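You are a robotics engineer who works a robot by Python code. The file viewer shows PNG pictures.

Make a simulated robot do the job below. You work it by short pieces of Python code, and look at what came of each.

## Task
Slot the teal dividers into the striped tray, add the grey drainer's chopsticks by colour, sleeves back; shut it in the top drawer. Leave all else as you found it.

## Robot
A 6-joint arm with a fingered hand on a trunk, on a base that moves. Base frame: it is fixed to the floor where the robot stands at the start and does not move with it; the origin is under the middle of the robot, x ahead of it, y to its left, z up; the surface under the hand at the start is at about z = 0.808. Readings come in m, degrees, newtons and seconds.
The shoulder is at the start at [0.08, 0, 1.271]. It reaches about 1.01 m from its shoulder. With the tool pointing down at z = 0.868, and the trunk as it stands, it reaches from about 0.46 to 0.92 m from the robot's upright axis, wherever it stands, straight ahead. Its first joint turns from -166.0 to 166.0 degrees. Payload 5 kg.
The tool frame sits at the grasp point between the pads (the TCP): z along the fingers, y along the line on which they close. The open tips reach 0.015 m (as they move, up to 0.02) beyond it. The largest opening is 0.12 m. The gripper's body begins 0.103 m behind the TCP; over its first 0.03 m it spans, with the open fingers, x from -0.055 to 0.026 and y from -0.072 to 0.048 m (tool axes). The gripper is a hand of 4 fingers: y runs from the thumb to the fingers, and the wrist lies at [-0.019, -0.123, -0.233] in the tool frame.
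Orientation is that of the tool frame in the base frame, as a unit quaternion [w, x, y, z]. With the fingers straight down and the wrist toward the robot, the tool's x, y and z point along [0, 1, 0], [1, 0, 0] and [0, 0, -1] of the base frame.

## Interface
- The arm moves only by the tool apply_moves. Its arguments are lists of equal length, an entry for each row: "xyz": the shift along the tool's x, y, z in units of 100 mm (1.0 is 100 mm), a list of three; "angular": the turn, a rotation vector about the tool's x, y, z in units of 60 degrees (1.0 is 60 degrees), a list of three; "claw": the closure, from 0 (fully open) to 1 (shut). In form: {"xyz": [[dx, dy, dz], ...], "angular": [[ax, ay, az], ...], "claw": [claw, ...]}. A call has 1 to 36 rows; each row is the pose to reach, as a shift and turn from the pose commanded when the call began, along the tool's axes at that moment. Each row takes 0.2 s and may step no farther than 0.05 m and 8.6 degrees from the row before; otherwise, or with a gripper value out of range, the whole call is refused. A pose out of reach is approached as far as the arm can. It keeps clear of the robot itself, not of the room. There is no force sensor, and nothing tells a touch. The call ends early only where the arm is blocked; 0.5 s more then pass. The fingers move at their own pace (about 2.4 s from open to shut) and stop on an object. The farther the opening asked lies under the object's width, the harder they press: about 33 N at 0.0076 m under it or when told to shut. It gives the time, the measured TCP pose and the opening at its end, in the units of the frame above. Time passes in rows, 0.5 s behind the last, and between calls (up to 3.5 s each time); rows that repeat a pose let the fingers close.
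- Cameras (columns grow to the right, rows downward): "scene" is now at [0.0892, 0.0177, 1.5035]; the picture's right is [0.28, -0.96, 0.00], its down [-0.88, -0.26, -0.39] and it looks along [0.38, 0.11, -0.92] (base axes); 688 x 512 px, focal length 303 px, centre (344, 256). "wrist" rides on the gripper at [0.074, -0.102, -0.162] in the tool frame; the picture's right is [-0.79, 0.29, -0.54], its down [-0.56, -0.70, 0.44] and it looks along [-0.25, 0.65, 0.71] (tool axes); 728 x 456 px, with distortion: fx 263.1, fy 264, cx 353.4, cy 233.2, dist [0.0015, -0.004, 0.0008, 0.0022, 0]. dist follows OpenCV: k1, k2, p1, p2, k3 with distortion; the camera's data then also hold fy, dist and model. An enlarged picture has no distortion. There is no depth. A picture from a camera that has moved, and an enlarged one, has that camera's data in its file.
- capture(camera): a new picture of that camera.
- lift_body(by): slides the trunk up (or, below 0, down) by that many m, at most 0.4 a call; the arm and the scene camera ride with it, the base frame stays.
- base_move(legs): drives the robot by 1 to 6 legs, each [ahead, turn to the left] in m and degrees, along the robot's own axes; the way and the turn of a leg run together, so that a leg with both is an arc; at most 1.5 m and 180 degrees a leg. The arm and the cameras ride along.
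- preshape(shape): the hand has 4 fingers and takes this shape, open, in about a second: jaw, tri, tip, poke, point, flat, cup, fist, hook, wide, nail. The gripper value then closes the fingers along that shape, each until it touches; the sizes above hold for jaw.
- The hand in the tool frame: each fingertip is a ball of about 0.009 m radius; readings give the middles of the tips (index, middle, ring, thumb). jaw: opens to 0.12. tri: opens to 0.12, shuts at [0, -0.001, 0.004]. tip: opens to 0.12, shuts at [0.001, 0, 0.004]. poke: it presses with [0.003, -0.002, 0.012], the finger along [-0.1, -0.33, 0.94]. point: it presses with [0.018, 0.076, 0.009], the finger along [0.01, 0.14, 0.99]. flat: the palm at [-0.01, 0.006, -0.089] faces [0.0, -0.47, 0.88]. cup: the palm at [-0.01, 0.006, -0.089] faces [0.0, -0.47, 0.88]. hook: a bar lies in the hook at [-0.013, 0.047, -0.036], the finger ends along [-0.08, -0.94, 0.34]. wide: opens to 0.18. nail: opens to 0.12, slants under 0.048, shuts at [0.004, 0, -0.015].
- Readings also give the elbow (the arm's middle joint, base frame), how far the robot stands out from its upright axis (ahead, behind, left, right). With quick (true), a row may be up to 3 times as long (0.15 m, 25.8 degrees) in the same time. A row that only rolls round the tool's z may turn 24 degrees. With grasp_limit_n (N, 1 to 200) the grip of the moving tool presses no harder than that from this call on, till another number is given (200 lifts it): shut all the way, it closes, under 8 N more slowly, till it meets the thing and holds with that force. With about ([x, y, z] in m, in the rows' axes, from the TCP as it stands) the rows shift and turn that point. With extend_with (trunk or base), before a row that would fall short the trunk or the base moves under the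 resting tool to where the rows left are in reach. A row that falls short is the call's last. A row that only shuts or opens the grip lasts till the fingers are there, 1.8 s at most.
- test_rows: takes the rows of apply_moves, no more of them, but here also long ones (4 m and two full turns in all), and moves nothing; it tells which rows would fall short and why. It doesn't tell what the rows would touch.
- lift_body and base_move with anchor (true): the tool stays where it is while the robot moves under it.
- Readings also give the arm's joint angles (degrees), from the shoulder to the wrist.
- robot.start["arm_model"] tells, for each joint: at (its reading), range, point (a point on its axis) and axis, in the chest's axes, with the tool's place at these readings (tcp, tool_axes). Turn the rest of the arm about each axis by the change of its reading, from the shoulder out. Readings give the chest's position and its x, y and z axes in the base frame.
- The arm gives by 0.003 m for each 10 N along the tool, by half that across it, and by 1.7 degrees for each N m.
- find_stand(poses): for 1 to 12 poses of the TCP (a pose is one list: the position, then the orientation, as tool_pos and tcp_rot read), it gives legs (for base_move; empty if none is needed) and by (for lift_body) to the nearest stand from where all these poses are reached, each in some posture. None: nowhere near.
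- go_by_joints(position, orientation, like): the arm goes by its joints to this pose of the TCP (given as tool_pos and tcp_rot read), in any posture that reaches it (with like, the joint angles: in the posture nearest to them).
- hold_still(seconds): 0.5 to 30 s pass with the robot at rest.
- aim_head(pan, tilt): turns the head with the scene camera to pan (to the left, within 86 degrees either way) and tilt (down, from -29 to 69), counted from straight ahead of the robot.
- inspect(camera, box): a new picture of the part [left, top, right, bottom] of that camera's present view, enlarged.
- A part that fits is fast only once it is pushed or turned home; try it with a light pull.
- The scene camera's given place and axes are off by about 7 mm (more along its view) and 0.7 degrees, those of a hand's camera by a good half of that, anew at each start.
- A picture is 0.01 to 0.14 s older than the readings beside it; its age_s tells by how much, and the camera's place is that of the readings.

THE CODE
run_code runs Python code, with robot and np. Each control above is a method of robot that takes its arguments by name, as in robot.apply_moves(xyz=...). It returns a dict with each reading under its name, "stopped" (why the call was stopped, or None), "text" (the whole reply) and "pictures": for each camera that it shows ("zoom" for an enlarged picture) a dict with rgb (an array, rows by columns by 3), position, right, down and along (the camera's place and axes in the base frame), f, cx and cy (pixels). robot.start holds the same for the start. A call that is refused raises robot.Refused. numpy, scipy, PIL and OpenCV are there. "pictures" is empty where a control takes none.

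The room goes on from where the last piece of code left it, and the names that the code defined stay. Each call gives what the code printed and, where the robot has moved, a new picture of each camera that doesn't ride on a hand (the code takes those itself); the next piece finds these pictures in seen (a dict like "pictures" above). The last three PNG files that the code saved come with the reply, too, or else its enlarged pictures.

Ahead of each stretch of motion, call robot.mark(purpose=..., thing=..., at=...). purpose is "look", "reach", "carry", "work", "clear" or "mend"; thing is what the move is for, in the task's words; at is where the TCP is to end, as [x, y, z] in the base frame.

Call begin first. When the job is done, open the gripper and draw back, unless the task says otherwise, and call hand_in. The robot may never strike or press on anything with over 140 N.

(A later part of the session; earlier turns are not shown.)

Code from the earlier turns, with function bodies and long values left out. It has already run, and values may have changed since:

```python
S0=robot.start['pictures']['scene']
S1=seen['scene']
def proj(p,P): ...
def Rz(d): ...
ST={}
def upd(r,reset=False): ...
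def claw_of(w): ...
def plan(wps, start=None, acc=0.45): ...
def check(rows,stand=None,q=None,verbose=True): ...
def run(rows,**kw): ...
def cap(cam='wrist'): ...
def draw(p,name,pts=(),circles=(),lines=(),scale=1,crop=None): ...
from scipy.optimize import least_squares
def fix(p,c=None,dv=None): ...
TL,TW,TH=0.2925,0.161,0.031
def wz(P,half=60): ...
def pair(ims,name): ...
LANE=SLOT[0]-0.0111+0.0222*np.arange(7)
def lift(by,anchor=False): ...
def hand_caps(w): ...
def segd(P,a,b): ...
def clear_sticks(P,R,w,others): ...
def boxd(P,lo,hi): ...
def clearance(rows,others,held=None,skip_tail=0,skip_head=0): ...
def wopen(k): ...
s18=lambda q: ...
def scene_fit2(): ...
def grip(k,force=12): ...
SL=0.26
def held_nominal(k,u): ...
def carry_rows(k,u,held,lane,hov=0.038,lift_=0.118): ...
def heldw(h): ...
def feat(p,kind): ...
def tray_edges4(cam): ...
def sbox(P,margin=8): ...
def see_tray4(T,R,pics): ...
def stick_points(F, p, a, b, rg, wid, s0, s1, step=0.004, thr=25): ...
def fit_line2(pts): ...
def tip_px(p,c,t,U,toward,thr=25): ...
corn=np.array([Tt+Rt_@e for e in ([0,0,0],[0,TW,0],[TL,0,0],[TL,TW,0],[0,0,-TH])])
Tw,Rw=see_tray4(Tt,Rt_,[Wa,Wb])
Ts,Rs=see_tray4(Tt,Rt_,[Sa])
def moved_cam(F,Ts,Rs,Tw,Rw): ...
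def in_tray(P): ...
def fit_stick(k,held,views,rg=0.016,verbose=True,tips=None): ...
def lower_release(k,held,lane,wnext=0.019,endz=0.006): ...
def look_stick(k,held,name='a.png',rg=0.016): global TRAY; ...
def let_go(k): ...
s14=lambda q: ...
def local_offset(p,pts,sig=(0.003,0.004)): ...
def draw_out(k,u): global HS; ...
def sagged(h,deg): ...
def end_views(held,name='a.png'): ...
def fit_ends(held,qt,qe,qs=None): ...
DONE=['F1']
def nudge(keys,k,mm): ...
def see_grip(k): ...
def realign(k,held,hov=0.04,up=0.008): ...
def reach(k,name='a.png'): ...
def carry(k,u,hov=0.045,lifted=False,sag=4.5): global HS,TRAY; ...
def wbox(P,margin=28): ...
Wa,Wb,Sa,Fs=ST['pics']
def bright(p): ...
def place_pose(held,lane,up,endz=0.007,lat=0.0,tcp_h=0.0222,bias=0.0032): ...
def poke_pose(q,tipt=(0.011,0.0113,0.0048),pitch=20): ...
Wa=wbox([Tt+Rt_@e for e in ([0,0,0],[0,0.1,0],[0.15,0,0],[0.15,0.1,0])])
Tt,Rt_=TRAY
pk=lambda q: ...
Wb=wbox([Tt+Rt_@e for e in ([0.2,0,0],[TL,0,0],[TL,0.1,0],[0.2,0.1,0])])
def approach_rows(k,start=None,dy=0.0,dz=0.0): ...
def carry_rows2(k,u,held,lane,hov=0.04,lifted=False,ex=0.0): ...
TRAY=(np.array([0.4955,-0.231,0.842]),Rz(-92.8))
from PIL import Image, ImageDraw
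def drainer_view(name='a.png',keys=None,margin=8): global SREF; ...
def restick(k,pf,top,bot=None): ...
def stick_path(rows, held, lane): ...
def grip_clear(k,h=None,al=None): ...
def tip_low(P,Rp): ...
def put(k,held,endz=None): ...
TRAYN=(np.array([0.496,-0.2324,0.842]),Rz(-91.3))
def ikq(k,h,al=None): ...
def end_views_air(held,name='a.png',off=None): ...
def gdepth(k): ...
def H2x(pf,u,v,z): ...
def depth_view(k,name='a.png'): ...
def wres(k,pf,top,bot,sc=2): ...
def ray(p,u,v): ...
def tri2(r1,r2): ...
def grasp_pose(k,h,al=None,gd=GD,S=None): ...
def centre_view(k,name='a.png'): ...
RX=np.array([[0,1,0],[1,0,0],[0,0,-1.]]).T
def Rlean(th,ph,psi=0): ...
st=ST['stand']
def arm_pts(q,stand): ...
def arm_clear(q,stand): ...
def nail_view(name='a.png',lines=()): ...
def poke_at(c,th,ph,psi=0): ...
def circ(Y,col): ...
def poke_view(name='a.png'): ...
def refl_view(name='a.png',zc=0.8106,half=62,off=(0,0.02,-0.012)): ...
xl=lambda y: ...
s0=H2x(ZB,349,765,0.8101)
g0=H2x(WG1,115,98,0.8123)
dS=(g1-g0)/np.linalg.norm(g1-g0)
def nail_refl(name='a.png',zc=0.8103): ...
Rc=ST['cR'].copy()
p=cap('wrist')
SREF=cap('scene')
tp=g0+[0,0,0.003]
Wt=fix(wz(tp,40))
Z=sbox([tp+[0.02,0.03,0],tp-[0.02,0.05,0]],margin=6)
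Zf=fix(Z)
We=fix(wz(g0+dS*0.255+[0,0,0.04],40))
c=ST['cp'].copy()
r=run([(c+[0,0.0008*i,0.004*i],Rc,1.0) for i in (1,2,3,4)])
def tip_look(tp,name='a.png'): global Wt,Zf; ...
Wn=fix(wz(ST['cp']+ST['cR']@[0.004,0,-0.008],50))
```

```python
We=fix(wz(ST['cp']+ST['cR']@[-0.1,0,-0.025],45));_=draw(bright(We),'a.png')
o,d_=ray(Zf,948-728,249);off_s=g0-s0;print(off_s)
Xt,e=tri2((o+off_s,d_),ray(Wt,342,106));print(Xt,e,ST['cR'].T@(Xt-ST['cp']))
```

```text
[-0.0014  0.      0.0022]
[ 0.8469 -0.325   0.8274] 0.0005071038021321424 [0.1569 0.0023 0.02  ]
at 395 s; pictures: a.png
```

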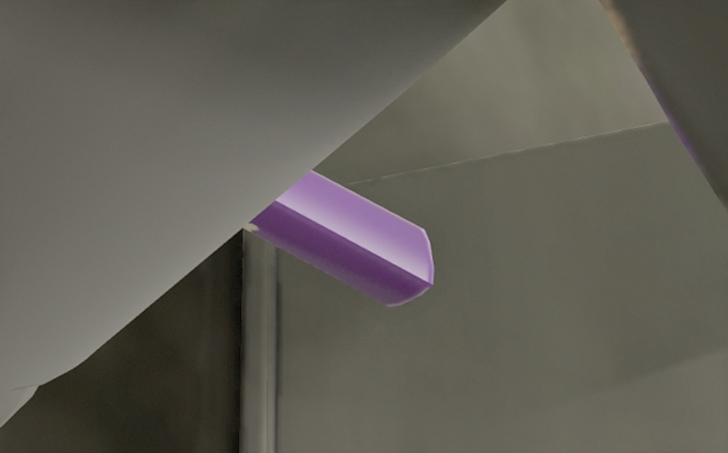

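```python
bT=ST['cR'].T@(Xt-ST['cp']);gT=np.array([0.004,-0.0012,-0.0065]);aT=bT+(gT-bT)/np.linalg.norm(gT-bT)*SL
print(aT,proj(We,ST['cp']+ST['cR']@aT))
def res(x):
    a=bT+x;return np.r_[(np.array(proj(We,ST['cp']+ST['cR']@a)).ravel()-[407,267])/5,(np.linalg.norm(x)-SL)/0.001,(bT[1]+x[1]*0.596+0.0012)/0.001,(bT[2]+x[2]*0.596+0.0065)/0.002]
s_=least_squares(res,aT-bT,x_scale=1e-3);aT=bT+s_.x;print(aT,s_.fun.round(1),'grip',bT+s_.x*0.596)
HN=[aT,bT]
def nail_place(held,lane,h=0.0125):
    T_,R_=TRAY;a,b=held;d=(b-a)/np.linalg.norm(b-a)
    yaw=np.degrees(np.arctan2((RX@d)[1],(RX@d)[0]));want=np.degrees(np.arctan2(-R_[1,0],-R_[0,0]))
    Rp=Rz(want-yaw)@RX;g=b+(a-b)*0.596
    tipw=T_+R_@[0.0150,LANE[lane],0];P=tipw-Rp@b;P[2]=T_[2]+h-(Rp@g)[2]
    return P,Rp
TRAY=TRAYN
P,Rp=nail_place(HN,2);print(P,[in_tray(P+Rp@x).round(1) for x in HN])
stand2=(st[0],st[1],st[2],ST['stand'][3]+0.05);c=ST['cp']+[0,0,0.05];Hh=P+[0,0,0.043]
rows=plan([(np.array([0.70,-0.43,max(c[2],Hh[2]+0.004)]),Rz(-12)@Rp,None,0.55),(Hh+[0.03,-0.003,0.002],Rz(-7)@Rp,None,0.55),(Hh,Rp,None,0.3)],start=(c,ST['cR'],1.0),acc=0.12)
Q,e=check(rows,stand=stand2);print(Q[:,5].min(),arm_clear(Q[-1],stand2))
for p,R_,_c in rows: print([in_tray(p+R_@x).round(0) for x in HN])
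```

```text
[-0.0992 -0.0036 -0.0244] [[353.1891 259.4656]]
[-0.0989 -0.0051 -0.0304] [-0.4 -0.3  0.9 -0.9 -1.8] grip [ 0.0045 -0.0021 -0.01  ]
[ 0.553  -0.4057  0.8445] [array([270.9,  58.6,  32.9]), array([ 15. ,  58.6, -17.6])]
rows 17 maxerr 0.0000 maxstep [2. 4. 0. 7. 2. 3. 2.] min [   6.   16.    0.   54.   14. -105.  -34.] max [ 20.  52.   0. 118.  28. -74. -20.] end [  20.   16.    0.  118.   28. -105.  -34.]
-105.47877661676547 ('cupsticks', 0.158)
[array([337., 331.,  86.]), array([ 82., 348.,  35.])]
[array([332., 319.,  86.]), array([ 77., 339.,  35.])]
[array([325., 301.,  86.]), array([ 70., 326.,  35.])]
[array([317., 278.,  86.]), array([ 63., 310.,  35.])]
[array([308., 253.,  86.]), array([ 55., 291.,  35.])]
[array([300., 227.,  86.]), array([ 48., 271.,  35.])]
[array([293., 201.,  86.]), array([ 42., 251.,  35.])]
[array([287., 177.,  86.]), array([ 37., 228.,  35.])]
[array([283., 154.,  85.]), array([ 32., 202.,  34.])]
[array([279., 131.,  83.]), array([ 27., 176.,  32.])]
[array([276., 109.,  81.]), array([ 23., 149.,  30.])]
[array([274.,  90.,  79.]), array([ 20., 126.,  29.])]
[array([272.,  76.,  78.]), array([ 18., 107.,  27.])]
[array([272.,  67.,  77.]), array([17., 89., 27.])]
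[array([271.,  63.,  76.]), array([16., 74., 26.])]
[array([271.,  60.,  76.]), array([15., 64., 26.])]
[array([271.,  59.,  76.]), array([15., 59., 25.])]
at 395 s; pictures: none, as the robot has not moved
```

```python
robot.mark(purpose='carry',thing='fallen purple chopstick',at=list(P))
r=lift(0.05)
a,b=heldw(HN);Wt=fix(wz(b,45))
im=np.asarray(Wt['rgb']).astype(float);uv=np.array(proj(Wt,b+(a-b)*0.02)).ravel().round().astype(int);px=im[uv[1]-3:uv[1]+4,uv[0]-3:uv[0]+4].mean((0,1));print(px)
_=draw(Wt,'b.png',pts=[b])
assert px[0]>110 and px[0]-px[2]>35,'stick moved'
r=run(rows);print(r['fingertips'])
SREF=cap('scene');SREF['cam']='s'
Tt,Rt_=TRAY;corn=np.array([Tt+Rt_@e for e in ([0,0,0],[0,TW,0],[TL,0,0],[TL,TW,0],[0,0,-TH])]);a,b=heldw(HN)
Wa=wbox([Tt+Rt_@e for e in ([0,0.01,0],[0,0.12,0],[0.13,0.01,0],[0.13,0.12,0])]+[b]);Wb=wbox([Tt+Rt_@e for e in ([TL,0.0,0],[TL,0.06,0],[0.2,0.0,0],[0.2,0.06,0])]+[a]);Sa=sbox(corn)
Tw,Rw=see_tray4(Tt,Rt_,[Wa,Wb]);Ts,Rs=see_tray4(Tt,Rt_,[Sa]);TRAY=(Tw,Rw);Fs=moved_cam(fix(Sa),Ts,Rs,Tw,Rw);ST['pics']=(Wa,Wb,Sa,Fs)
Wt=fix(wz(b,45));We=fix(wz(a,45));Se=sbox([b+[0.03,0.03,0],b-[0.03,0.03,0]],margin=14);Fe=dict(Fs);Fe.update({k_:Se[k_] for k_ in ('f','cx','cy','rgb')})
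pair([draw(Wt,None,pts=[b]).crop((164,0,564,453)),draw(We,None,pts=[a]).crop((164,0,564,453)),draw(Fe,None,pts=[b]).crop((144,30,544,483))],'a.png')
```

```text
t 395.8 pos [0.8366, -0.4782, 0.8923] err mm [-0.1  3.4 -5.1] rot err [ 0.48 -0.17 -0.2 ] w 0.0 q [5.7, 51.6, 0.0, 53.9, 19.1, -73.5, -30.7] stopped None
[43.9592 41.9796 31.5306]
Traceback (most recent call last):
  File "code219", line 6, in <module>
    assert px[0]>110 and px[0]-px[2]>35,'stick moved'
           ^^^^^^^^^^^^^^^^^^^^^^^^^^^^
AssertionError: stick moved
at 396 s; pictures: scene, b.png
```

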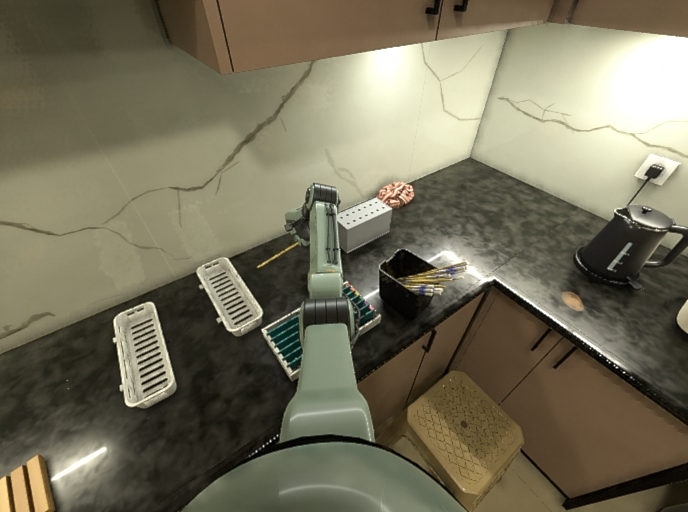

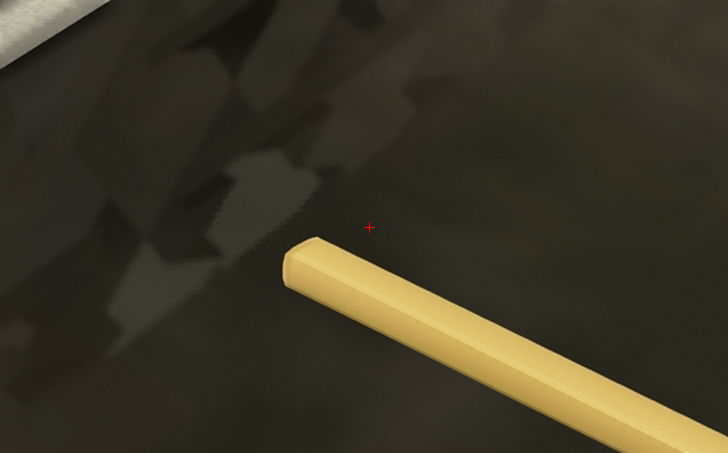

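```python
a,b=heldw(HN);Wt=fix(wz(b,45));We=fix(wz(a,45));Wg=fix(wz(ST['cp']+ST['cR']@[0.004,0,-0.008],50))
SREF=cap('scene');SREF['cam']='s';Z=sbox([b+[0.02,0.03,0],b-[0.02,0.07,0]],margin=6);Z['cam']='s';Zf=fix(Z)
pair([draw(Wt,None,pts=[b]),draw(bright(We),None,pts=[a])],'a.png');pair([draw(bright(Wg),None),draw(Zf,None,pts=[b-off_s])],'b.png')
print(ST['r']['time'],robot.capture(camera='wrist').get('time'))
```

```text
395.8 None
at 396 s; pictures: a.png, b.png
```

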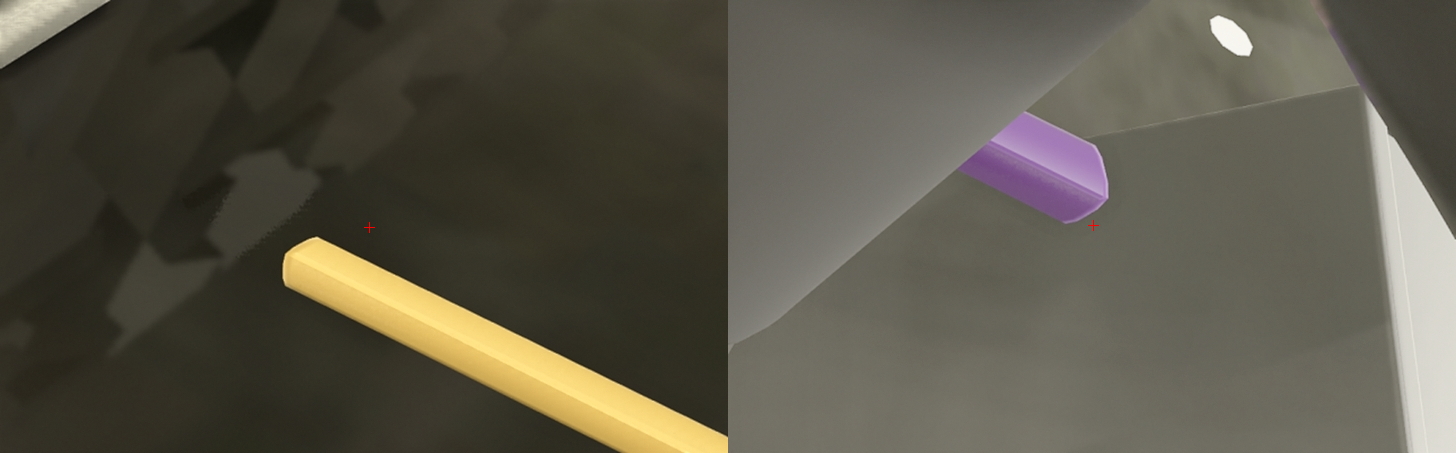

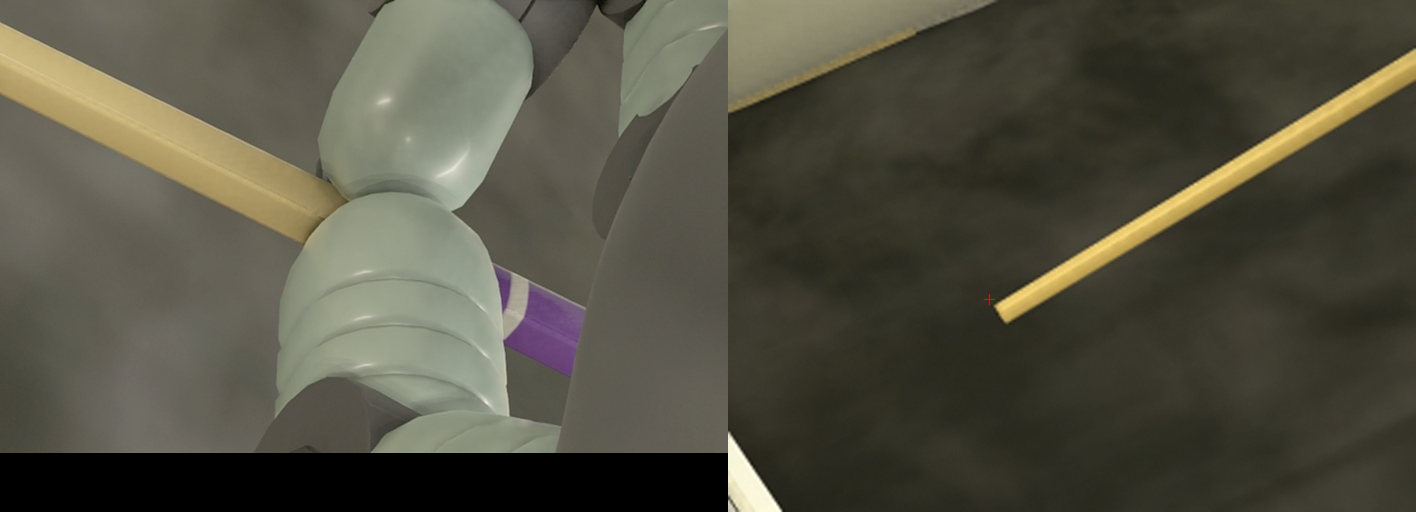

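```python
def fit_nail(obs,H0):
    # obs: (picture, end index 0 sleeve/1 tip, pixel, sigma m)
    def geo(x):
        d=np.array([1,x[2],x[3]]);d/=np.linalg.norm(d);g=np.array([0.0042,x[0],x[1]]);b=g+d*(0.155+x[4]);return b-d*SL,b
    def res(x):
        E=geo(x);R_=[(x[0]+0.0015)/0.001,(x[1]+0.008)/0.002,x[4]/0.004]
        for F,i,q,sg in obs:
            Y=ST['cp']+ST['cR']@E[i];R_+=list((np.array(proj(F,Y)).ravel()-q)/(F['f']/((Y-F['position'])@F['along'])*sg))
        return np.array(R_)
    s=least_squares(res,[-0.0015,-0.008,0,0.19,0],x_scale=1e-3);E=geo(s.x)
    print('y %.1f z %.1f yaw %.1f pitch %.1f slide %.1f'%(s.x[0]*1e3,s.x[1]*1e3,np.degrees(s.x[2]),np.degrees(np.arctan(s.x[3])),s.x[4]*1e3),s.fun.round(1),[in_tray(ST['cp']+ST['cR']@x).round(1) for x in E])
    return list(E)
Zo=dict(Zf);Zo['position']=np.array(Zf['position'])+off_s
HN=fit_nail([(Wt,1,np.array([300,261]),0.0005),(We,0,np.array([355,184]),0.0006),(Zo,1,np.array([272,313]),0.0015)],HN)
P,Rp=nail_place(HN,2);print(P,[in_tray(P+Rp@x).round(1) for x in HN])
c=ST['cp'].copy();Hh=P+[0,0,0.046]
rows=plan([(np.array([0.70,-0.43,max(c[2],Hh[2]+0.004)]),Rz(-11)@Rp,None,0.5),(Hh+[0.03,-0.003,0.002],Rz(-7)@Rp,None,0.5),(Hh,Rp,None,0.3)],acc=0.08)
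Q,e=check(rows);print(Q[:,5].min())
for p,R_,_c in rows[8::2]: print([in_tray(p+R_@x).round(0) for x in HN])
```

```text
y -2.4 z -10.3 yaw -1.0 pitch 10.5 slide 0.4 [-0.9 -1.1  0.1  0.3  0.  -0.4 -0.3  0.2  0. ] [array([340. , 342.9,  84.7]), array([ 84.4, 345.6,  37.5])]
[ 0.5531 -0.4058  0.8443] [array([270.7,  58.6,  31.6]), array([ 15. ,  58.6, -15.6])]
rows 19 maxerr 0.0000 maxstep [1. 3. 0. 6. 2. 3. 2.] min [   6.   16.    0.   54.   13. -105.  -31.] max [ 19.  52.   0. 119.  26. -74. -18.] end [  19.   16.    0.  119.   26. -105.  -31.]
-104.89375430839976
[array([288., 180.,  85.]), array([ 36., 227.,  37.])]
[array([280., 138.,  83.]), array([ 28., 180.,  36.])]
[array([274.,  98.,  81.]), array([ 21., 135.,  34.])]
[array([272.,  71.,  79.]), array([17., 99., 32.])]
[array([271.,  62.,  78.]), array([15., 70., 31.])]
[array([271.,  59.,  78.]), array([15., 59., 30.])]
at 396 s; pictures: none, as the robot has not moved
```

```python
robot.mark(purpose='carry',thing='fallen purple chopstick',at=list(P))
r=run(rows);print(r['fingertips'])
def nail_ends():
    global TRAY,Wt,We,Fe,SREF
    SREF=cap('scene');SREF['cam']='s'
    Tt,Rt_=TRAY;corn=np.array([Tt+Rt_@e for e in ([0,0,0],[0,TW,0],[TL,0,0],[TL,TW,0],[0,0,-TH])]);a,b=heldw(HN)
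    Wa=wbox([Tt+Rt_@e for e in ([0,0.01,0],[0,0.12,0],[0.11,0.01,0],[0.11,0.12,0])]+[b]);Wb=wbox([Tt+Rt_@e for e in ([TL,0.0,0],[TL,0.06,0],[0.18,0.0,0],[0.18,0.06,0])]+[a]);Sa=sbox(corn)
    Tw,Rw=see_tray4(Tt,Rt_,[Wa,Wb]);Ts,Rs=see_tray4(Tt,Rt_,[Sa]);TRAY=(Tw,Rw);Fs=moved_cam(fix(Sa),Ts,Rs,Tw,Rw);ST['pics']=(Wa,Wb,Sa,Fs)
    Wt=fix(wz(b,45));We=fix(wz(a,45));Se=sbox([b+[0.03,0.03,0],b-[0.03,0.03,0]],margin=14);Fe=dict(Fs);Fe.update({k_:Se[k_] for k_ in ('f','cx','cy','rgb')})
    pair([draw(Wt,None,pts=[b]),draw(bright(We),None,pts=[a])],'a.png');_=draw(Fe,'b.png',pts=[b])
nail_ends()
```

```text
t 400.0 pos [0.5536, -0.4044, 0.8881] err mm [ 0.5  1.4 -2.2] rot err [ 0.24 -0.09 -0.01] w 0.0 q [19.0, 15.0, 0.0, 119.0, 26.1, -104.3, -31.2] stopped None
[[0.0061, 0.0082, -0.0145], [-0.0115, -0.0027, -0.067], [-0.033, -0.0043, -0.076], [0.0024, -0.012, -0.0155]]
tray [ 0.4972 -0.2348  0.8429] [ -0.23  -0.19 -91.31] n 515 inl 0.96 med 0.168 d [ 2.4  1.2  1.  -0.2 -0.2 -0. ]
tray [ 0.4968 -0.2326  0.8411] [ -0.39  -0.17 -91.38] n 484 inl 0.91 med 0.165 d [ 0.3  0.6 -1.  -0.4 -0.2 -0.1]
at 400 s; pictures: scene, a.png, b.png
```

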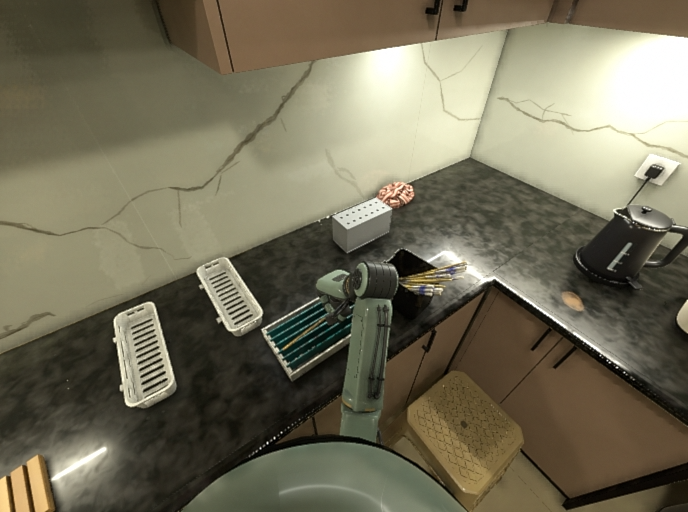

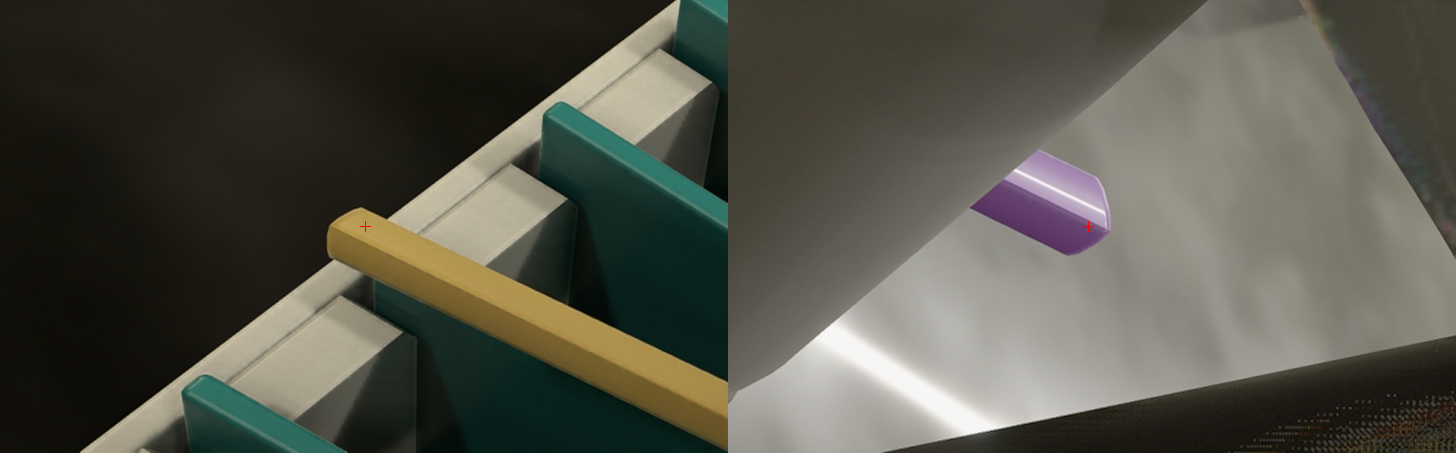

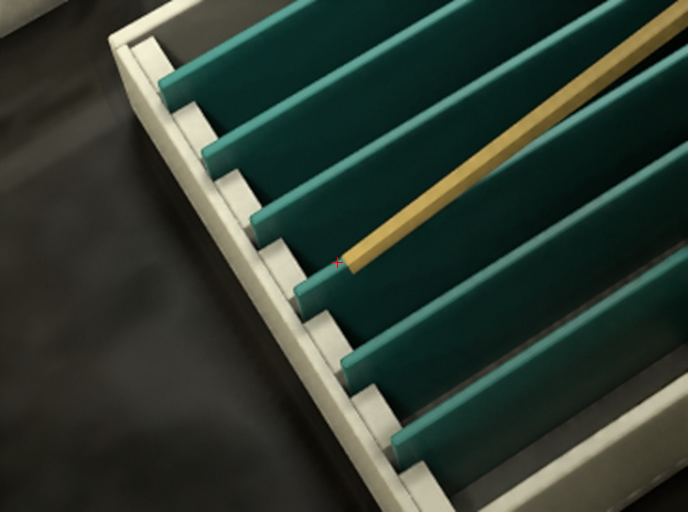

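```python
HN=fit_nail([(Wt,1,np.array([345,233]),0.0005),(We,0,np.array([357,216]),0.0006),(Fe,1,np.array([347,265]),0.0012)],HN)
def nail_place(held,lane,h):
    T_,R_=TRAY;a,b=held;d=(b-a)/np.linalg.norm(b-a)
    yaw=np.degrees(np.arctan2((RX@d)[1],(RX@d)[0]));want=np.degrees(np.arctan2(-R_[1,0],-R_[0,0]))
    Rp=Rz(want-yaw)@RX
    P=T_+R_@[0.0155,LANE[lane],0]-Rp@b
    ft=np.array(ST['r']['fingertips'])[[0,3]];low=(((P+ft@Rp.T)-T_)@R_)[:,2].min();P[2]+=h-low
    return P,Rp
P,Rp=nail_place(HN,2,0.0072+0.0115+0.002)
print(P,P-ST['cp'],[in_tray(P+Rp@x).round(1) for x in HN],[in_tray(P+Rp@x).round(1) for x in np.array(ST['r']['fingertips'])[[0,3]]])
rows=plan([(P+[0,0,0.03],Rp,None,0.15),(P,Rp,None,0.2)],acc=0.1);print(len(rows),stick_path(rows,HN,2))
```

```text
y -2.4 z -10.2 yaw -2.1 pitch 9.4 slide -0.9 [-0.9 -1.1 -0.2  0.3  0.2 -0.3 -0.3 -0.2 -0.1] [array([270.1,  59.3,  74.3]), array([13.5, 54.2, 32.5])]
[ 0.5541 -0.408   0.8494] [ 0.001  -0.0022 -0.0409] [array([272.1,  58.5,  33.3]), array([15.5, 58.7, -8.4])] [array([166.1,  69.2,  20.7]), array([169. ,  48.9,  21.6])]
6 0.006550382455942004
at 400 s; pictures: none, as the robot has not moved
```

```python
robot.mark(purpose='carry',thing='fallen purple chopstick',at=list(P))
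r=run(rows);print(r['fingertips'])
a,b=heldw(HN)
W1_=fix(wbox([b,b+(a-b)*0.6],margin=20));W2_=fix(wbox([a,b+(a-b)*0.55,TRAY[0]+TRAY[1]@[TL,0.058,0]],margin=20))
pair([draw(bright(W1_),None,pts=[b],lines=[(b,a)]),draw(bright(W2_),None,pts=[a])],'a.png')
Se=sbox([b+[0.03,0.03,0],b-[0.03,0.14,0]],margin=8);Fe=dict(ST['pics'][3]);Fe.update({k_:Se[k_] for k_ in ('f','cx','cy','rgb')});_=draw(Fe,'b.png',lines=[(a,b)])
```

```text
t 401.4 pos [0.5543, -0.4042, 0.8446] err mm [ 0.2  3.8 -4.8] rot err [ 0.32 -0.01  0.2 ] w 0.0 q [18.8, 11.8, 0.0, 115.4, 25.0, -97.9, -33.5] stopped None
[[0.0061, 0.0082, -0.0145], [-0.0115, -0.0027, -0.067], [-0.033, -0.0043, -0.076], [0.0024, -0.012, -0.0155]]
at 401 s; pictures: scene, a.png, b.png
```

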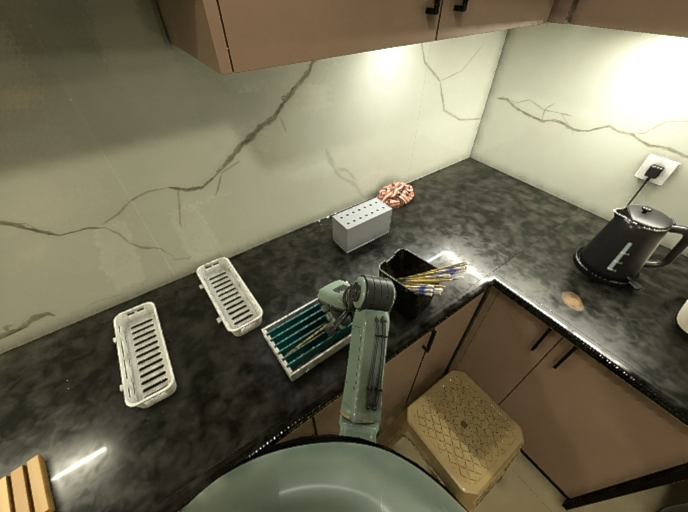

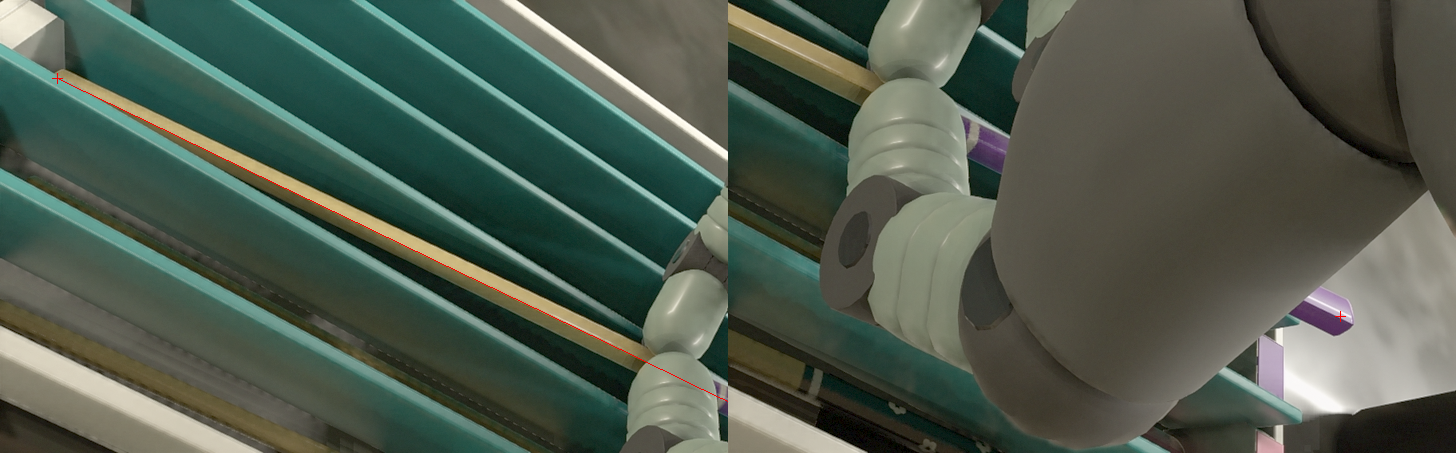

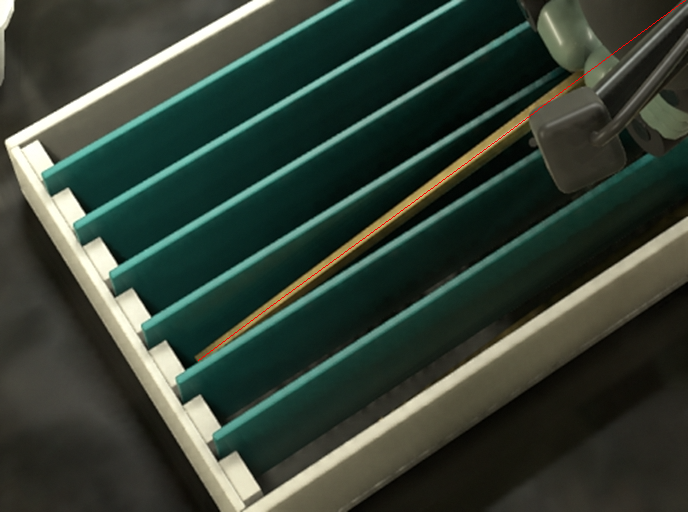

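```python
w=claw_of(0.011);c=ST['cp'].copy();Rc=ST['cR'].copy()
robot.mark(purpose='clear',thing='fallen purple chopstick',at=list(c))
r=run([(c,Rc,w),(c,Rc,w)]);print(r['fingertips']);DONE.append('B4')
p=cap('wrist');Image.fromarray(bright(p)['rgb']).resize((1456,912)).save('a.png')
Tt,Rt_=TRAY;corn=np.array([Tt+Rt_@e for e in ([0,0,0],[0,TW,0],[TL,0,0],[TL,TW,0],[0,0,-TH])]);Sa=sbox(corn);_=draw(bright(Sa),'b.png',scale=1.5)
```

```text
t 403.1 pos [0.5547, -0.4042, 0.8458] err mm [ 0.6  3.8 -3.6] rot err [ 0.24 -0.09  0.2 ] w 0.0106 q [18.8, 11.8, 0.0, 115.5, 25.0, -97.9, -33.5] stopped None
[[0.0049, 0.0146, -0.0138], [-0.0108, -0.0038, -0.0556], [-0.0329, -0.008, -0.066], [0.0022, -0.0159, -0.0161]]
at 403 s; pictures: scene, a.png, b.png
```

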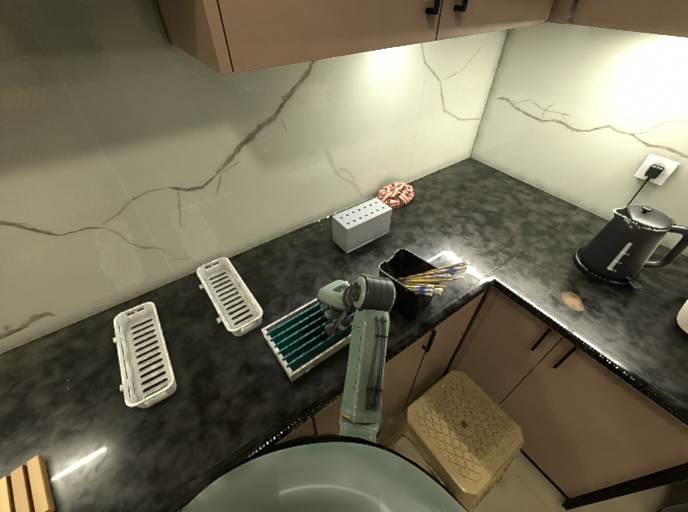

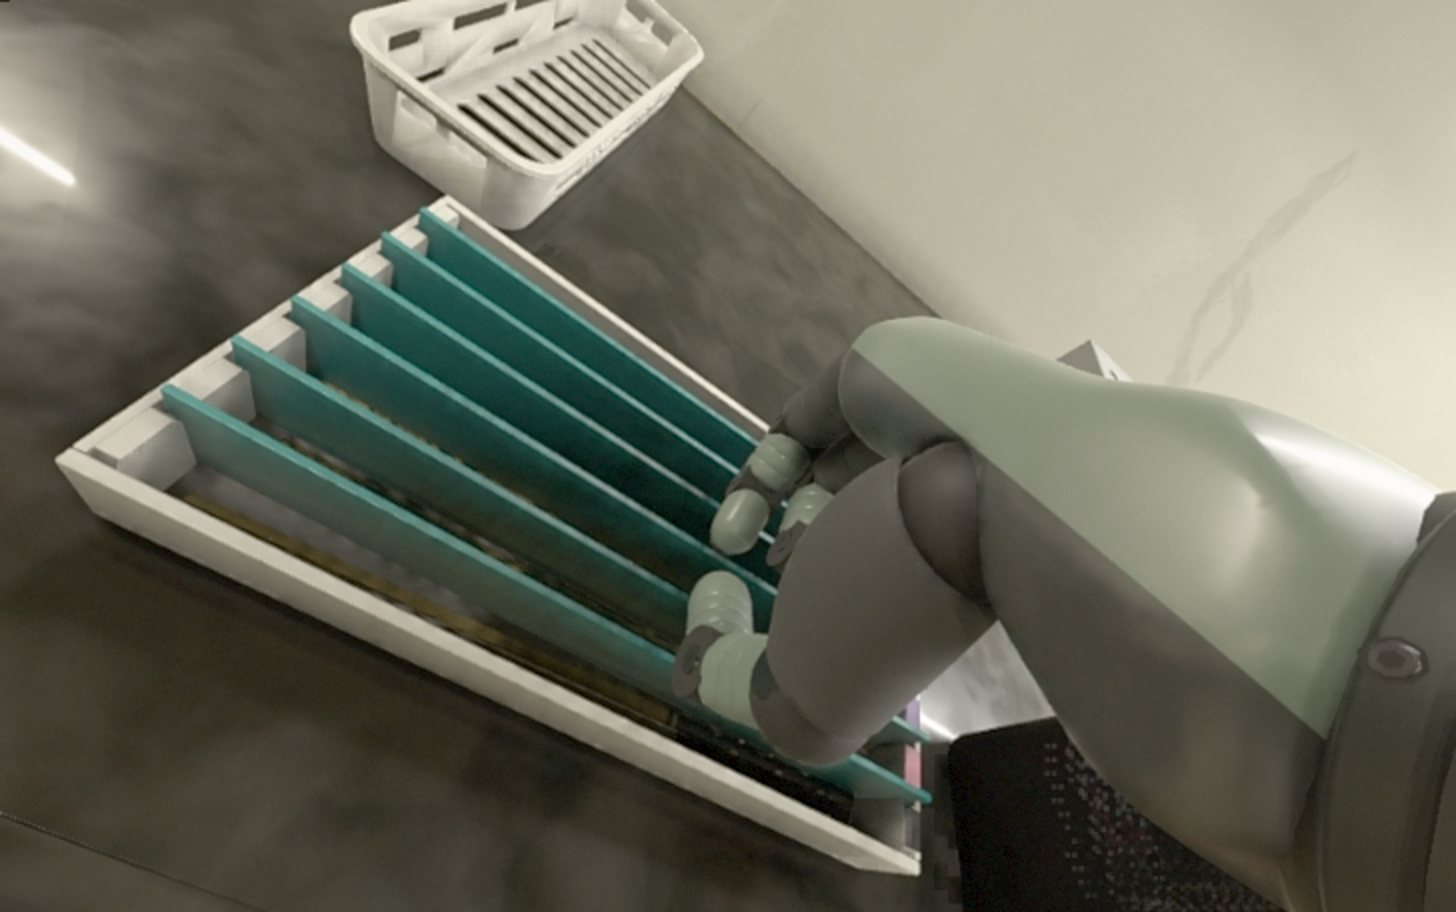

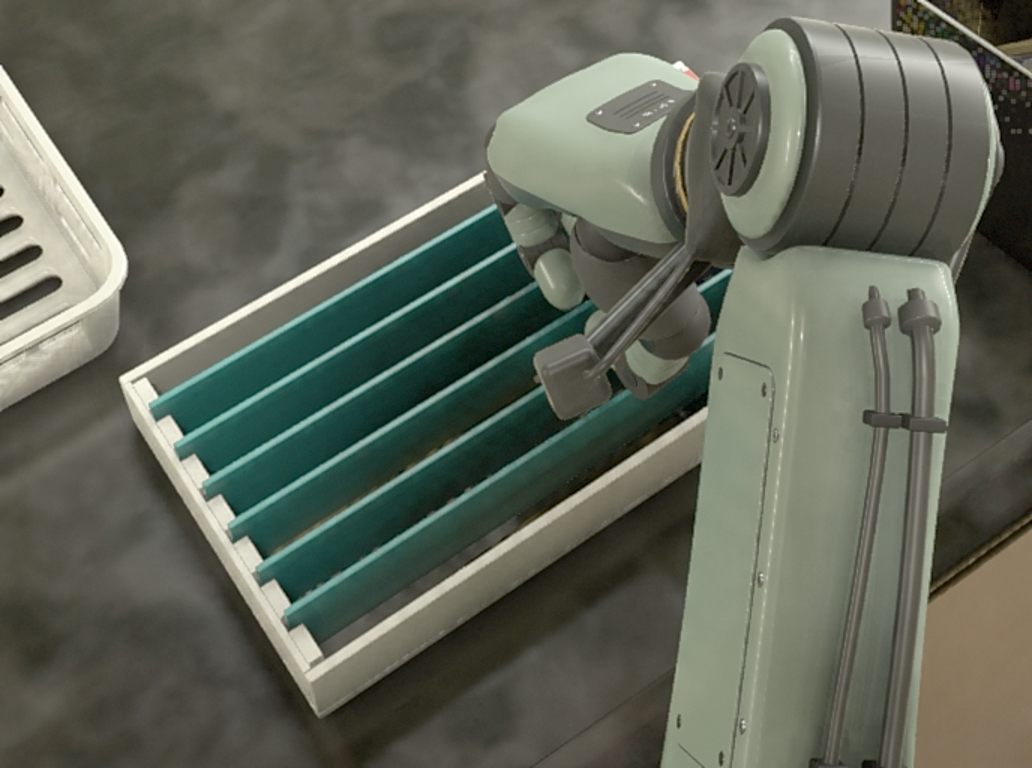

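```python
ims=[]
for k_,v in list(globals().items()):
    if isinstance(v,dict) and 'rgb' in v and 'position' in v and np.shape(v['rgb'])[1]==688 and abs(v['f']-303)<2:
        print(k_,np.round(v['position'],2),np.round(v['along'],2));ims.append((k_,v))
n=len(ims);M_=Image.new('RGB',(688*2,512*((min(n,4)+1)//2)))
for i,(k_,v) in enumerate(ims[:4]):
    im=Image.fromarray(v['rgb']);ImageDraw.Draw(im).text((5,5),k_,fill=(255,0,0));M_.paste(im,(688*(i%2),512*(i//2)))
M_.save('a.png')
import glob,os
print(len(glob.glob('*.png')),sorted(glob.glob('*scene*.png'),key=lambda s:int(s.split('_')[0]) if s.split('_')[0].isdigit() else 0)[:40]);print(os.getcwd())
```

```text
S0 [0.09 0.02 1.5 ] [ 0.38  0.11 -0.92]
S1 [ 0.09 -0.05  1.52] [ 0.49 -0.41 -0.77]
S2 [0.09 0.04 1.52] [ 0.47  0.33 -0.82]
Sc [ 0.17 -0.15  1.58] [ 0.56 -0.44 -0.71]
S5 [ 0.17 -0.15  1.58] [ 0.56 -0.44 -0.71]
SREF [ 0.17 -0.15  1.56] [ 0.56 -0.44 -0.71]
3 []
/workdir/runs/start0
at 403 s; pictures: a.png
```

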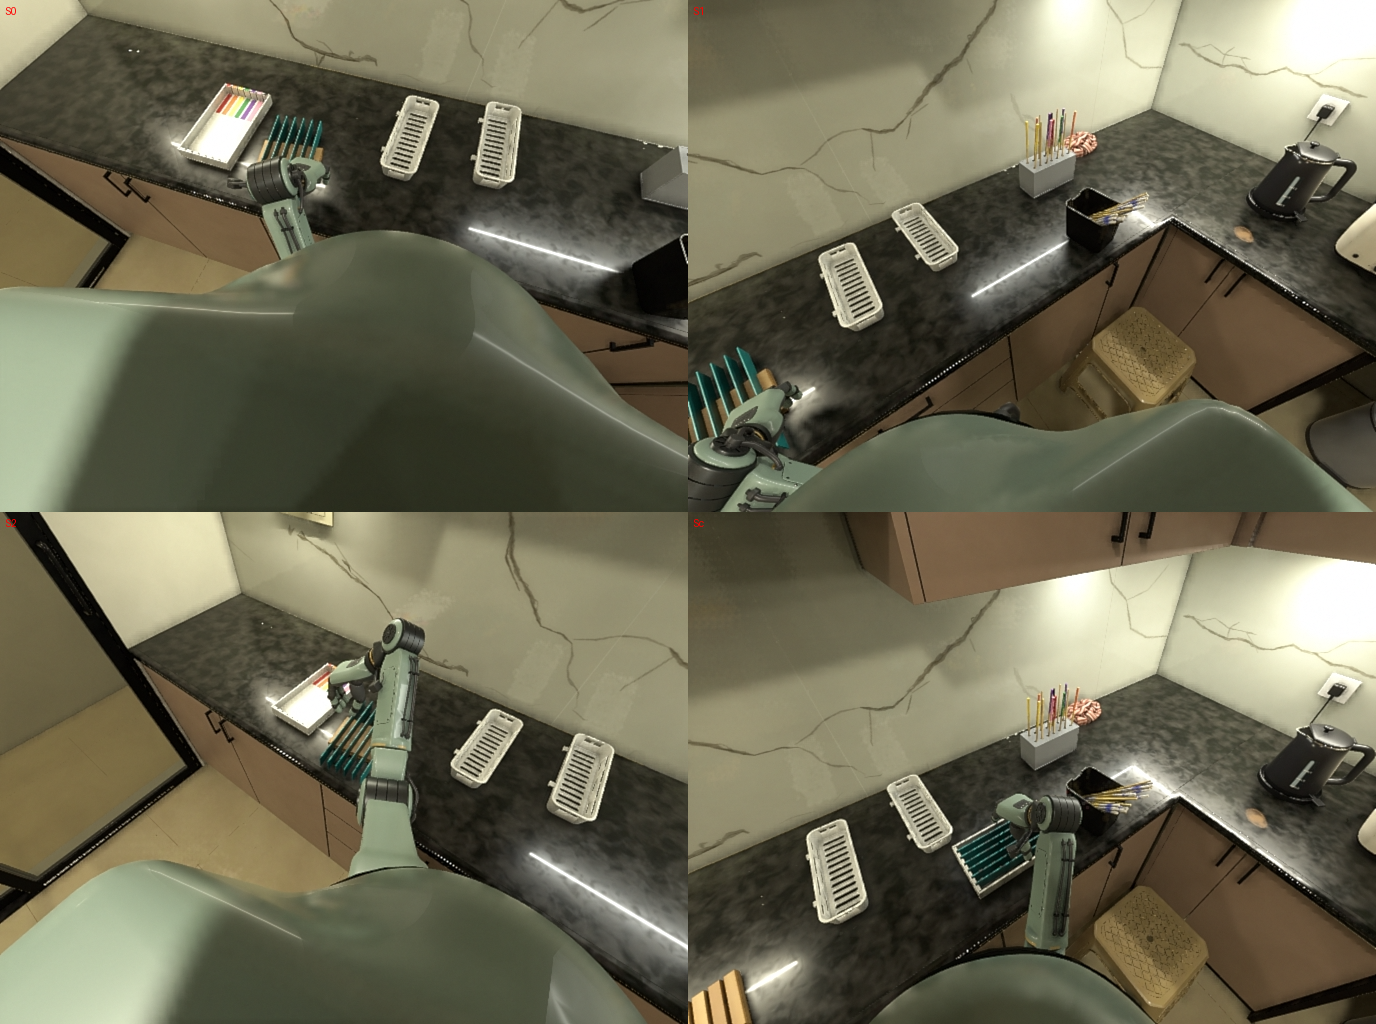

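```python
c=ST['cp'].copy();Rc=ST['cR'].copy()
E1=np.array([0.60,-0.39,0.975]);RE=Rlean(0,6,-3)
rows=plan([(c+[0,0,0.03],Rc,None,0.6),(E1,RE,claw_of(0.04),1)]);check(rows)
robot.mark(purpose='clear',thing='striped tray',at=list(E1))
r=run(rows,grasp_limit_n=30)
Tt,Rt_=TRAY
Wl=wbox([Tt+Rt_@e for e in ([0,0,-0.03],[0,TW,0],[TL,0,-0.03],[TL,TW,0])],margin=5)
g=np.clip((np.asarray(Wl['rgb'])/255.)**0.55*255,0,255).astype('uint8');Image.fromarray(g).resize((1456,906),Image.LANCZOS).save('a.png')
robot.mark(purpose='look',thing='floor behind the robot',at=list(E1))
r=robot.aim_head(pan=-86,tilt=38);upd(r)
SB=cap('scene');SB['cam']='s';Image.fromarray(bright(SB)['rgb']).resize((1376,1024)).save('b.png')
```

```text
rows 6 maxerr 0.0000 maxstep [2. 3. 0. 2. 1. 4. 3.] min [  15.   12.    0.  116.   25. -109.  -34.] max [ 19.  23.   0. 123.  27. -98. -22.] end [  15.   23.    0.  123.   27. -108.  -22.]
t 404.8 pos [0.6007, -0.3867, 0.9713] err mm [ 0.7  3.3 -3.7] rot err [ 0.47 -0.01  0.27] w 0.0377 q [14.8, 22.7, 0.0, 122.5, 27.6, -107.8, -22.3] stopped None
at 407 s; pictures: scene, a.png, b.png
```

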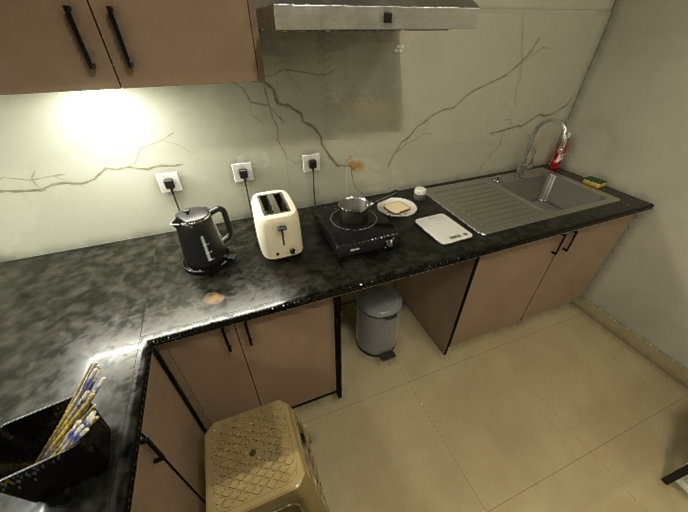

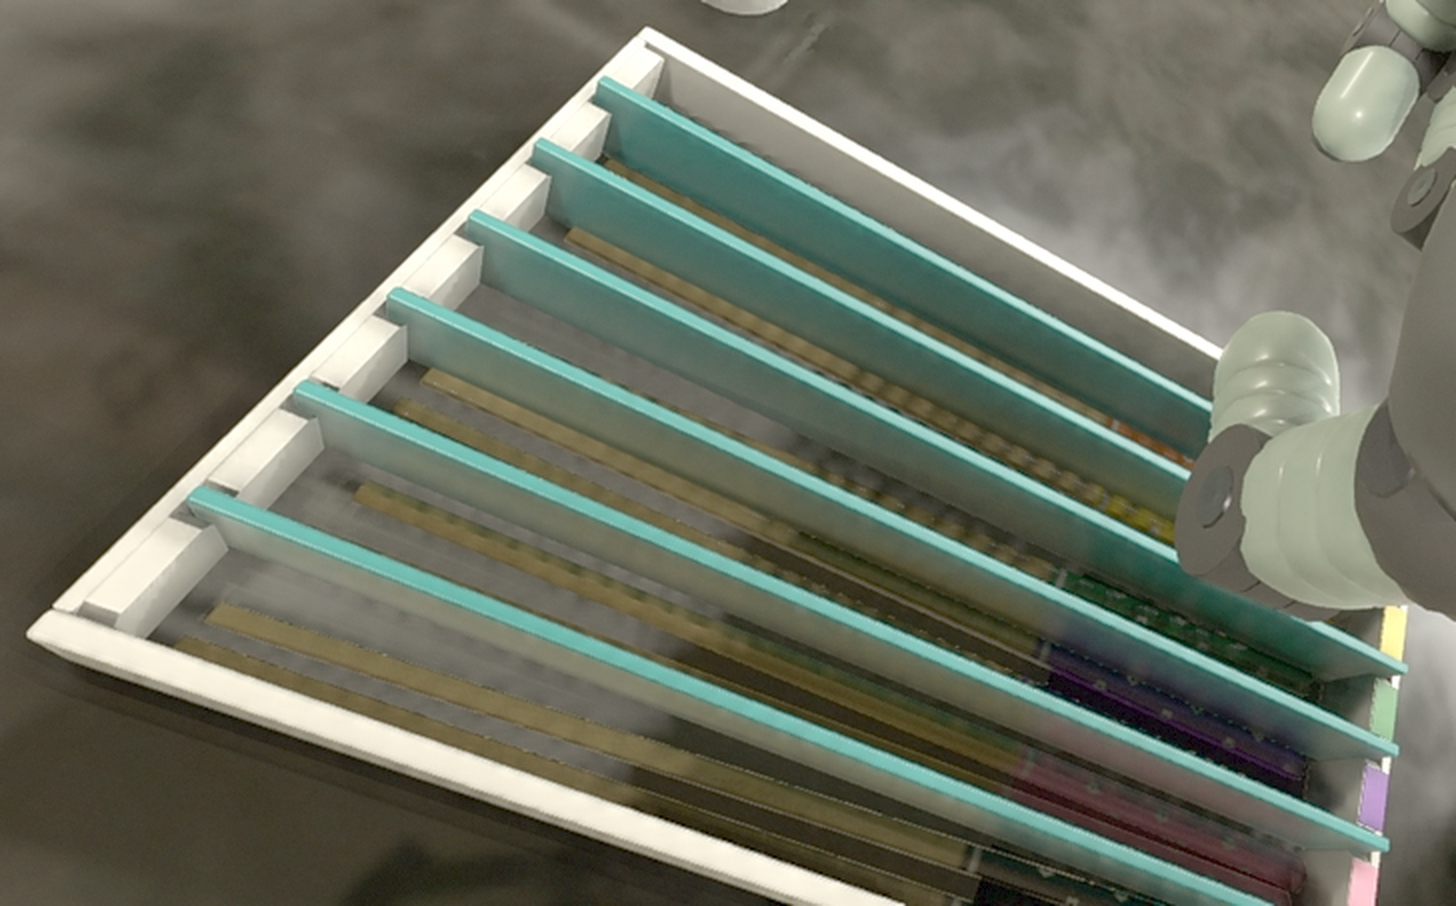

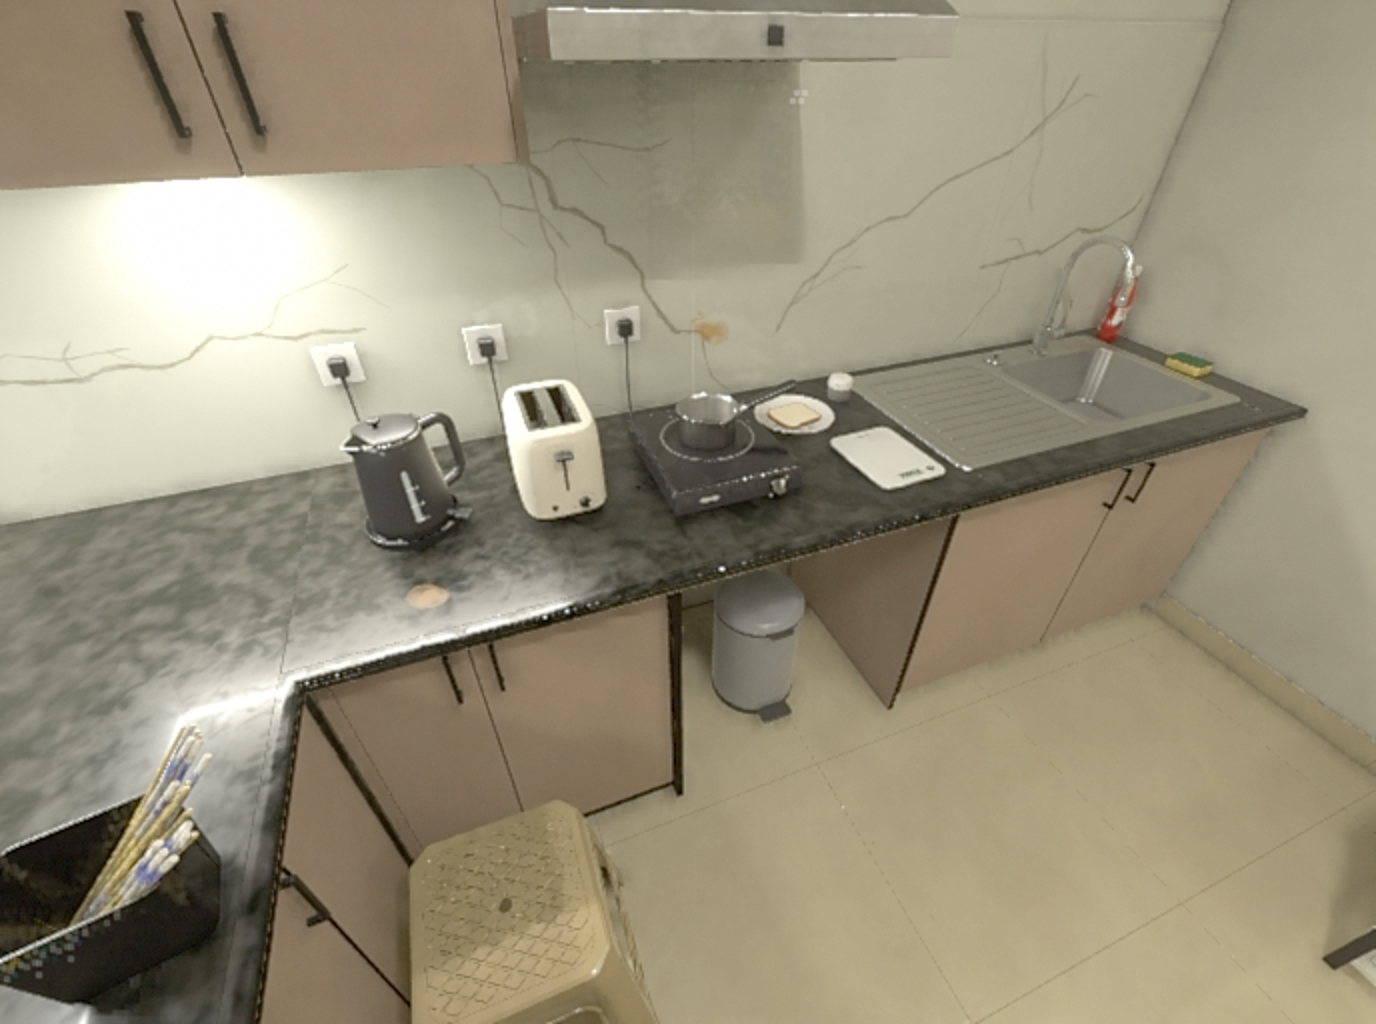

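```python
SBf=fix(SB)
for nm,uv,z in (('black thing',(1330,962),0),('black thing',(1376,935),0),('wall foot',(1376,770),0),('corner',(1160,608),0),('cab',(680,793),0),('bottom',(1376,1024),0),('bottom',(900,1024),0),('stool top',(612,965),0.45),('stool top',(575,805),0.45),('stool leg',(655,1015),0.0)):
    print(nm,H2x(SBf,*uv,z).round(2))
S1f=fix(dict(S1,cam='s'));S0f=fix(dict(S0,cam='s'))
im=Image.fromarray(S1['rgb']).crop((150,330,480,470)).resize((1320,560),Image.LANCZOS);im.save('a.png')
```

```text
black thing [-1.38 -0.02  0.  ]
black thing [-1.53 -0.01  0.  ]
wall foot [-2.01 -0.23  0.  ]
corner [-2.06 -0.87  0.  ]
cab [-0.24 -0.94  0.  ]
bottom [-1.34  0.07  0.  ]
bottom [-0.46 -0.32  0.  ]
stool top [ 0.05 -0.51  0.45]
stool top [ 0.04 -0.77  0.45]
stool leg [-0.01 -0.53  0.  ]
at 407 s; pictures: a.png
```

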